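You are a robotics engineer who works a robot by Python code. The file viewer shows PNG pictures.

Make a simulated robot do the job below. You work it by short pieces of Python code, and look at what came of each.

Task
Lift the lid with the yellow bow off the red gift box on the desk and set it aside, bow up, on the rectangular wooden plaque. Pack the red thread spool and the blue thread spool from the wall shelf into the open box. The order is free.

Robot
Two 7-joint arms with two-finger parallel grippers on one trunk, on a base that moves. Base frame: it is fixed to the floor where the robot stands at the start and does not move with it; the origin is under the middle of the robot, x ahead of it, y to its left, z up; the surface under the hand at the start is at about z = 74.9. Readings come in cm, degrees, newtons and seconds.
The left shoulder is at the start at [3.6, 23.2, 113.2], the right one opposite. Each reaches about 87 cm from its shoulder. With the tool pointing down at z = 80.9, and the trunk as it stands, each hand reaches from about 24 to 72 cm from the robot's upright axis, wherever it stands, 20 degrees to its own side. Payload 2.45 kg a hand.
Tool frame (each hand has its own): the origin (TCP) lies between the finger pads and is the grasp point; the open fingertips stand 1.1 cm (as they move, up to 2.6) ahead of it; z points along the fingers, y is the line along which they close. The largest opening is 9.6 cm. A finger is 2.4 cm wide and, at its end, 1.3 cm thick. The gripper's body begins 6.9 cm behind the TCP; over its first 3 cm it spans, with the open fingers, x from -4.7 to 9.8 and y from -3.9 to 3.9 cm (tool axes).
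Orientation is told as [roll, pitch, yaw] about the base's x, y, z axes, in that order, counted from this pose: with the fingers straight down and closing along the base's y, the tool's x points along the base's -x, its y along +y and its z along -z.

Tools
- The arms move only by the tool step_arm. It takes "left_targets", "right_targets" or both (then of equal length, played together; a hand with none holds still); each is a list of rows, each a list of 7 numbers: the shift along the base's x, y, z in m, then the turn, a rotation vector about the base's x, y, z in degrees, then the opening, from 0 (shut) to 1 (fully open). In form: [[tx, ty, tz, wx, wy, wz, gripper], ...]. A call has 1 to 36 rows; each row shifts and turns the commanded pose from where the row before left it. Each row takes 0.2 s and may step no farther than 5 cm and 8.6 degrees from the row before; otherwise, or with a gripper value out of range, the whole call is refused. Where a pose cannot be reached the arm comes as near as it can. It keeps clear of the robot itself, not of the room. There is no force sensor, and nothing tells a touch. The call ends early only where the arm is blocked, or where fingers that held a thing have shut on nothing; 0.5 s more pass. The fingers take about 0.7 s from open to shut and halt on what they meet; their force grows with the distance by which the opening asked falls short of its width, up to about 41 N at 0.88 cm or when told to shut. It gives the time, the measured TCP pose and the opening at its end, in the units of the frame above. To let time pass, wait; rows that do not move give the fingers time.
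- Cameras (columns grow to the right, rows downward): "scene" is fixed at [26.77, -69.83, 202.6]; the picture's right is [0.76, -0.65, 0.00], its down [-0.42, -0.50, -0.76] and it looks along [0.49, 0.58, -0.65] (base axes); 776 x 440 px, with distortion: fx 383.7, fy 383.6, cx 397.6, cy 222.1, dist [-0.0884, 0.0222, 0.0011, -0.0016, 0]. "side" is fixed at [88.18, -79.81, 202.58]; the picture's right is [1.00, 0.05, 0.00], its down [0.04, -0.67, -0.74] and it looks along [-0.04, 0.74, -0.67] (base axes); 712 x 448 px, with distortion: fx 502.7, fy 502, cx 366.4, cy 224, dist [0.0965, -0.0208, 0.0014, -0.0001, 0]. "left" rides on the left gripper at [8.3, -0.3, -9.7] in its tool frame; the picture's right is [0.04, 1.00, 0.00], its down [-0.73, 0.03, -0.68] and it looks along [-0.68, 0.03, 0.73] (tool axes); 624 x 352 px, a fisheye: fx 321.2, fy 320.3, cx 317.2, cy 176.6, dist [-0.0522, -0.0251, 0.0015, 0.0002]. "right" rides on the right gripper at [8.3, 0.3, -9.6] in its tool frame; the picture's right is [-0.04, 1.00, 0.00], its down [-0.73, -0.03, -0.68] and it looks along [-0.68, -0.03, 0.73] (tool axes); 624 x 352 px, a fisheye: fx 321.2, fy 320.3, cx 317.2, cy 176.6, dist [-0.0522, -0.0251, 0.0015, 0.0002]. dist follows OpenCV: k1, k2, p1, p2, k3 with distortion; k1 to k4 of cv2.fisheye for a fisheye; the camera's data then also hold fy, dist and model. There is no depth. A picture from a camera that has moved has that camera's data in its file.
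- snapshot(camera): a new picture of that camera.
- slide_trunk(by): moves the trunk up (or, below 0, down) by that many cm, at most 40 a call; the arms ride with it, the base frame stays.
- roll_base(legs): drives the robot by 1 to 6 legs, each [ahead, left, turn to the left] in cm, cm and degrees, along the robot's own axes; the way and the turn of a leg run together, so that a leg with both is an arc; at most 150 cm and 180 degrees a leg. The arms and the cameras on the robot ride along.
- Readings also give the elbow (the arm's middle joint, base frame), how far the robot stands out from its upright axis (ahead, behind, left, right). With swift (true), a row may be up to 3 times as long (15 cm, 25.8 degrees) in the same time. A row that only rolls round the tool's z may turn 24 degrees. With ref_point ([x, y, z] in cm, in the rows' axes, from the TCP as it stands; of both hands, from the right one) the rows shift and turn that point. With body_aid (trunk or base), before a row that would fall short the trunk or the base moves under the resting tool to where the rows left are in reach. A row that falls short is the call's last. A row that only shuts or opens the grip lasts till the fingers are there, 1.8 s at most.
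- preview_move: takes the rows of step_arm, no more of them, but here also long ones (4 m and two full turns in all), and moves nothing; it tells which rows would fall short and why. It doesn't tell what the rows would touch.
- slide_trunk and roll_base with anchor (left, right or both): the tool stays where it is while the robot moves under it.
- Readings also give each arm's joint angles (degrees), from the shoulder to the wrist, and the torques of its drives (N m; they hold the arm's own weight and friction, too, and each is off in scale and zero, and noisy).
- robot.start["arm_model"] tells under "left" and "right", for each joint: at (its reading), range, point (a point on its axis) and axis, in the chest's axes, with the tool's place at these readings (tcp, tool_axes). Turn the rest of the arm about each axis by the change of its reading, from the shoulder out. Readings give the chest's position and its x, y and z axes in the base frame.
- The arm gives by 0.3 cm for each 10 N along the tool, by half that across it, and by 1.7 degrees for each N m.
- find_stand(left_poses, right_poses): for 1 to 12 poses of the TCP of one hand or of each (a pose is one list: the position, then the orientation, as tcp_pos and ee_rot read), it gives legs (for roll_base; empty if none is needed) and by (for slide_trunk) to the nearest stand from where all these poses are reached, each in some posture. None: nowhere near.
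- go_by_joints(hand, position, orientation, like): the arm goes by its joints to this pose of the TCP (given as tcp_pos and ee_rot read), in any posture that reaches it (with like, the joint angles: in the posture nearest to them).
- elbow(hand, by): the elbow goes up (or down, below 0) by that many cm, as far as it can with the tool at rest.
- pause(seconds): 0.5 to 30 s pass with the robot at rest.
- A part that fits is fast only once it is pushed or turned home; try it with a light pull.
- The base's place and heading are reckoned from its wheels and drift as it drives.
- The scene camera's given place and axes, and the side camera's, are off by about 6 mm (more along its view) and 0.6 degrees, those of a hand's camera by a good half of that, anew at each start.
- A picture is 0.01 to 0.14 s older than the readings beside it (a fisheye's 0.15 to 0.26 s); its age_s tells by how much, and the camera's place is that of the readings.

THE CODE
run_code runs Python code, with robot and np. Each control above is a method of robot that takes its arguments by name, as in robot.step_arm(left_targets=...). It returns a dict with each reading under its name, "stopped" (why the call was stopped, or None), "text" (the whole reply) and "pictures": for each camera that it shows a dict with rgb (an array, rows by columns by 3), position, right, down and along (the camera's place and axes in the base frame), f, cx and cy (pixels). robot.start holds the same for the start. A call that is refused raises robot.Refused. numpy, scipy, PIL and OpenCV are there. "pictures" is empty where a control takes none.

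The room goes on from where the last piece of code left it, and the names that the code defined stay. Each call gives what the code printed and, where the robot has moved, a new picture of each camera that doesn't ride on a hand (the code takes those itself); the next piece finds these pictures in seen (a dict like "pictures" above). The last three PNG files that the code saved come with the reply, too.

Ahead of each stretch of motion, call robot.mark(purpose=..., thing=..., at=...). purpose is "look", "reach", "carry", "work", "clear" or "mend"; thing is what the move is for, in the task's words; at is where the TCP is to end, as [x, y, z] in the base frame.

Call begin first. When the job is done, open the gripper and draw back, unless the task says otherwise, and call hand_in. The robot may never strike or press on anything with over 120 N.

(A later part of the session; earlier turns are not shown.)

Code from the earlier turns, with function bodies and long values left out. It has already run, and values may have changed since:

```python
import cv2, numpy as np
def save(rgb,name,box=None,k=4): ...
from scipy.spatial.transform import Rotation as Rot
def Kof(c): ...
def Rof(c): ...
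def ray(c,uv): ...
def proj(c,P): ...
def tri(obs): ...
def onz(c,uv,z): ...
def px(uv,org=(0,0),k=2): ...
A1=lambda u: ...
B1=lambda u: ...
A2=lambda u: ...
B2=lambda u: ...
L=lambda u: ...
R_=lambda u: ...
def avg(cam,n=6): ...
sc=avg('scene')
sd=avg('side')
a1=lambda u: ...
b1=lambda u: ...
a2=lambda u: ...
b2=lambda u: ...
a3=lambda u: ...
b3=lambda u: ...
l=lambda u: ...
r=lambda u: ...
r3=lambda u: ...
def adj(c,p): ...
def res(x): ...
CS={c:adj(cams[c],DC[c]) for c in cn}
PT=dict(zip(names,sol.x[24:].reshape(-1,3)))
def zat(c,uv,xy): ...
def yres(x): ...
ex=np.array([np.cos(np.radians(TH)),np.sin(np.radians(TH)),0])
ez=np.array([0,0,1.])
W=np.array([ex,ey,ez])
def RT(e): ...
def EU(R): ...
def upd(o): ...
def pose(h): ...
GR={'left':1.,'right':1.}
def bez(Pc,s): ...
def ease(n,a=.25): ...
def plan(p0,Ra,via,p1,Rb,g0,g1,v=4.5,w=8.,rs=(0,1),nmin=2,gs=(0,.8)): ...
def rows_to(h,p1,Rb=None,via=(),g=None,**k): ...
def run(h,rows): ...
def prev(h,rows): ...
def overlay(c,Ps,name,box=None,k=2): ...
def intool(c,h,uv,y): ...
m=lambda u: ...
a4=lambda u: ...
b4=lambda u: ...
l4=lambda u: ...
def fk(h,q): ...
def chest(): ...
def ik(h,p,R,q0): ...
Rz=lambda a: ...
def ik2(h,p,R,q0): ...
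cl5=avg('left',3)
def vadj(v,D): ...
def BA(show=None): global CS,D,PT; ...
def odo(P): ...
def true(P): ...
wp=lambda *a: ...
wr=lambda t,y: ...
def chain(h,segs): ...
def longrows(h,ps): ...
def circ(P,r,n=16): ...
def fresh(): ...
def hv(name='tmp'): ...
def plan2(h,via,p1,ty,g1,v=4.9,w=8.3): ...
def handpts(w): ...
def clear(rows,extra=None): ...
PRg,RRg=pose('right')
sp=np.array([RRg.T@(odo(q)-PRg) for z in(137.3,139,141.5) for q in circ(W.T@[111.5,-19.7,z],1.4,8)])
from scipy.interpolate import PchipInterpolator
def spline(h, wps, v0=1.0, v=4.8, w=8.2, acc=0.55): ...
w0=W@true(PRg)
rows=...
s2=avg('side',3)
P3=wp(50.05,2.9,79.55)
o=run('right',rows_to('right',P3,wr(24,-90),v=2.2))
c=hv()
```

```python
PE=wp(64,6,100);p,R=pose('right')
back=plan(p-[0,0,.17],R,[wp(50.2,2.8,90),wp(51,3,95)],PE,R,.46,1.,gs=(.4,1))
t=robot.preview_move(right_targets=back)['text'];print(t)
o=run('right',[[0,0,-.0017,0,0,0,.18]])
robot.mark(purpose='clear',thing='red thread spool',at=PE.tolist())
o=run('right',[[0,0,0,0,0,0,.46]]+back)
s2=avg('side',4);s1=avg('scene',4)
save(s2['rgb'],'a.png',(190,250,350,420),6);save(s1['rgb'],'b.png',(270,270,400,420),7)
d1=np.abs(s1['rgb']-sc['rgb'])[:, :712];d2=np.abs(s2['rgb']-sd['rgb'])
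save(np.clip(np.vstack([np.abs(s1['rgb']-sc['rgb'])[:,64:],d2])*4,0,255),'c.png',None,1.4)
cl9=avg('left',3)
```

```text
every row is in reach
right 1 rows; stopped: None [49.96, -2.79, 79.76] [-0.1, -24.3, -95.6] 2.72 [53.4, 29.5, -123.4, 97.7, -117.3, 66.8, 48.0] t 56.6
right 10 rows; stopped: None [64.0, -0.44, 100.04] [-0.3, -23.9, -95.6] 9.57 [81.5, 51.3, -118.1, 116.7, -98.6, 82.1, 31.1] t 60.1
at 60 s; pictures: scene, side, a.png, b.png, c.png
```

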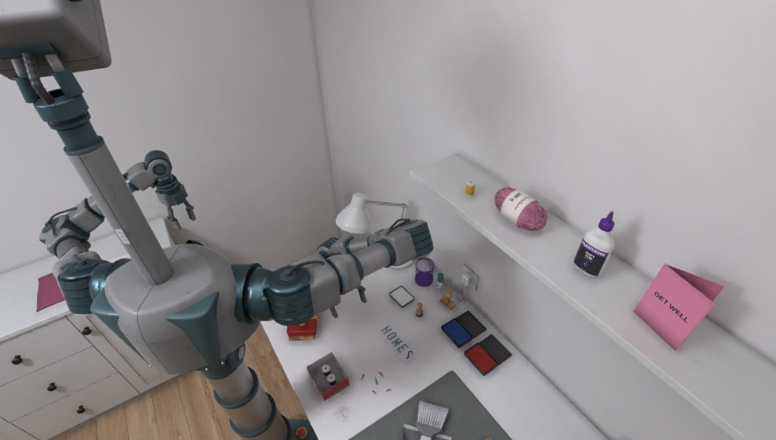

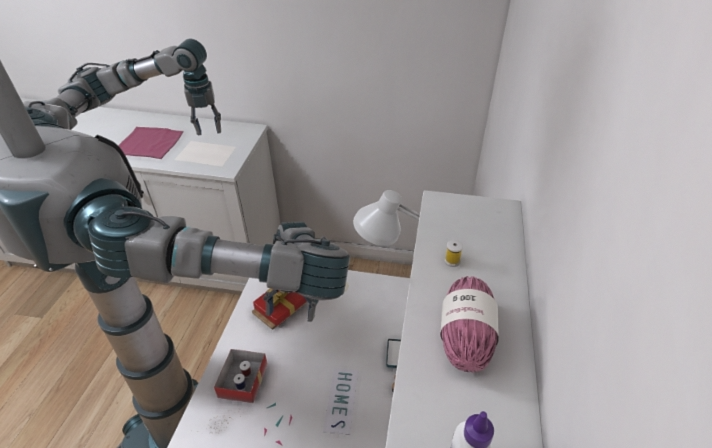

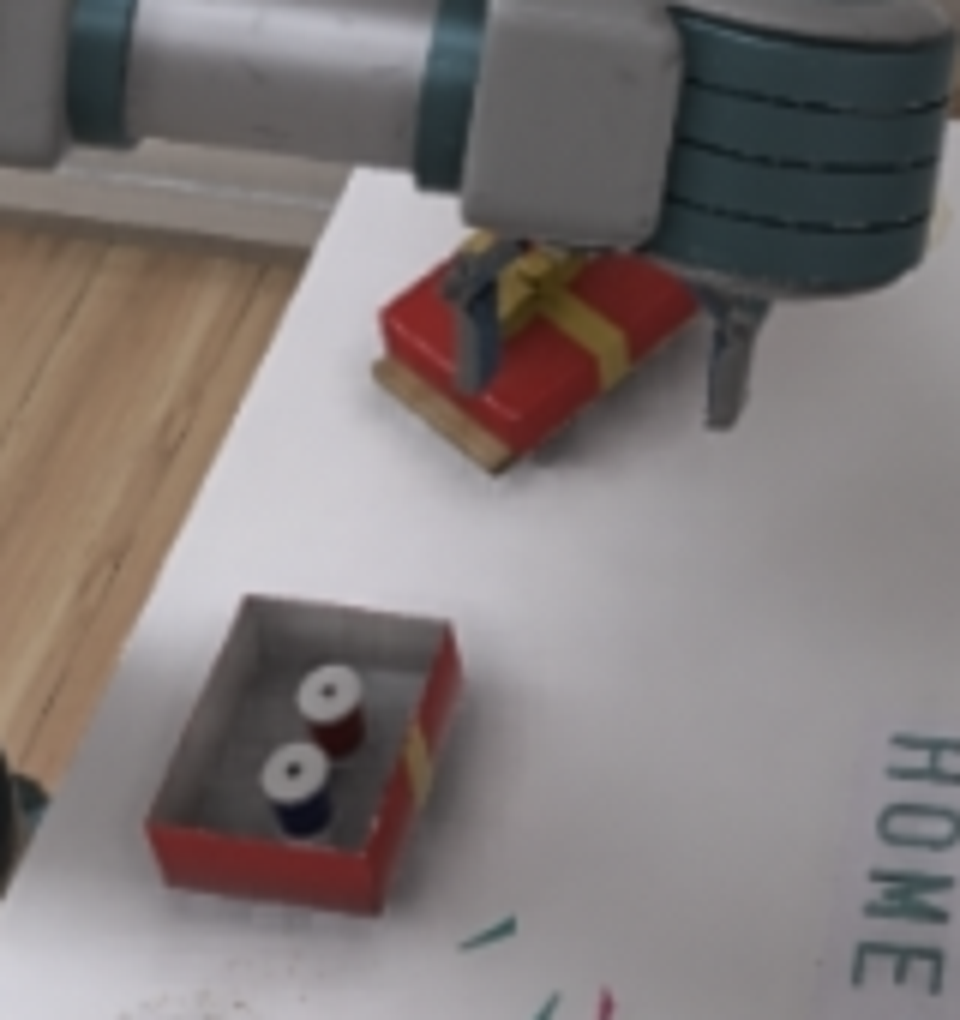

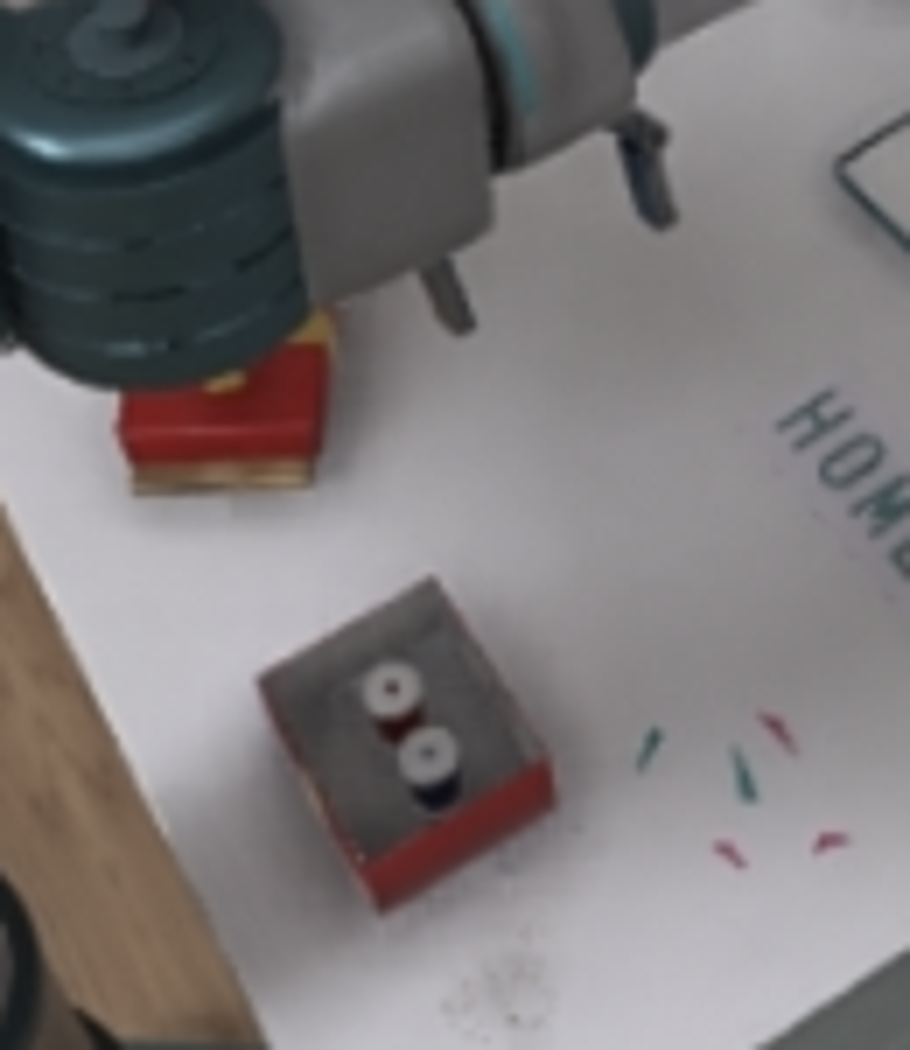

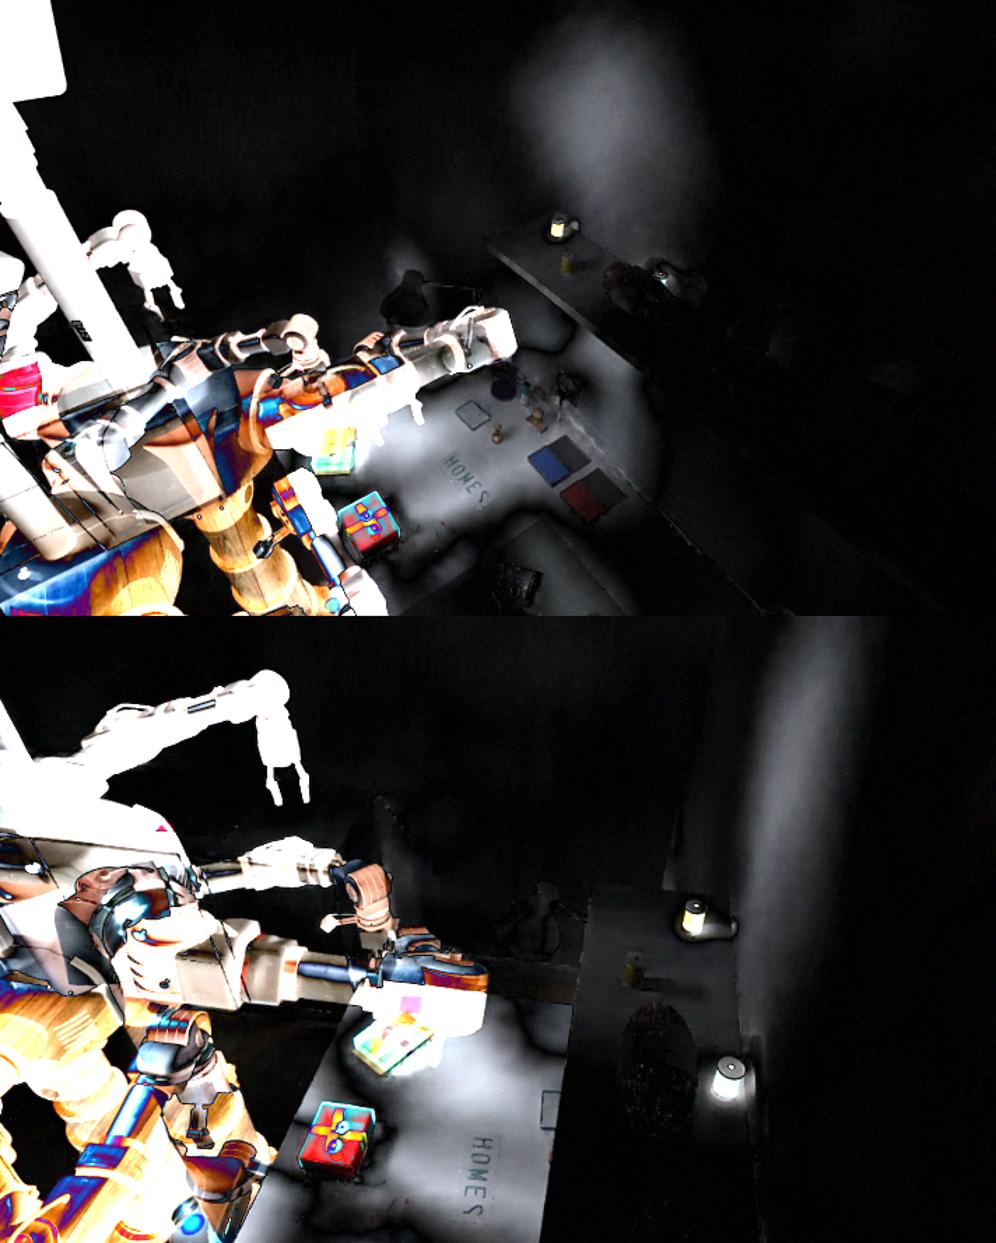

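```python
save(np.hstack([cl5['rgb'][50:260,260:480],cl9['rgb'][50:260,260:480]]),'d.png',None,3.2)
```

```text
at 60 s; pictures: d.png
```

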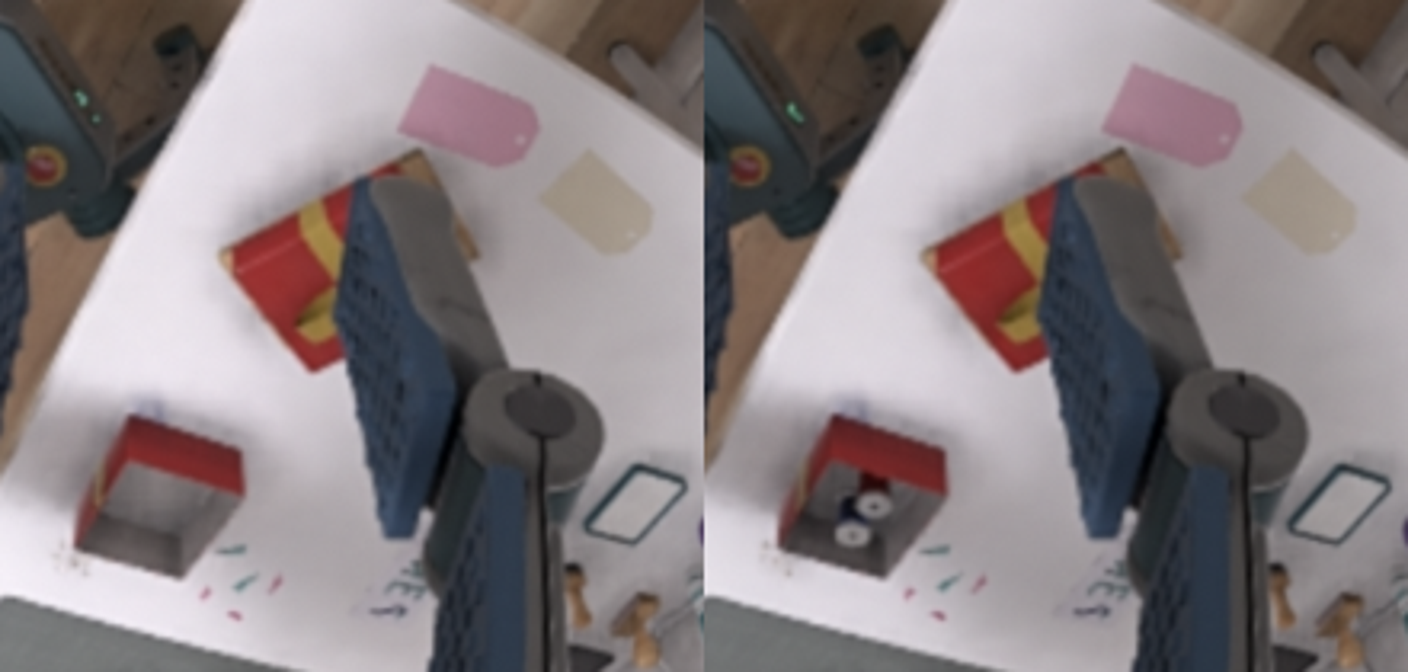

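Request:
hand_in()

```text
Handed in.
```

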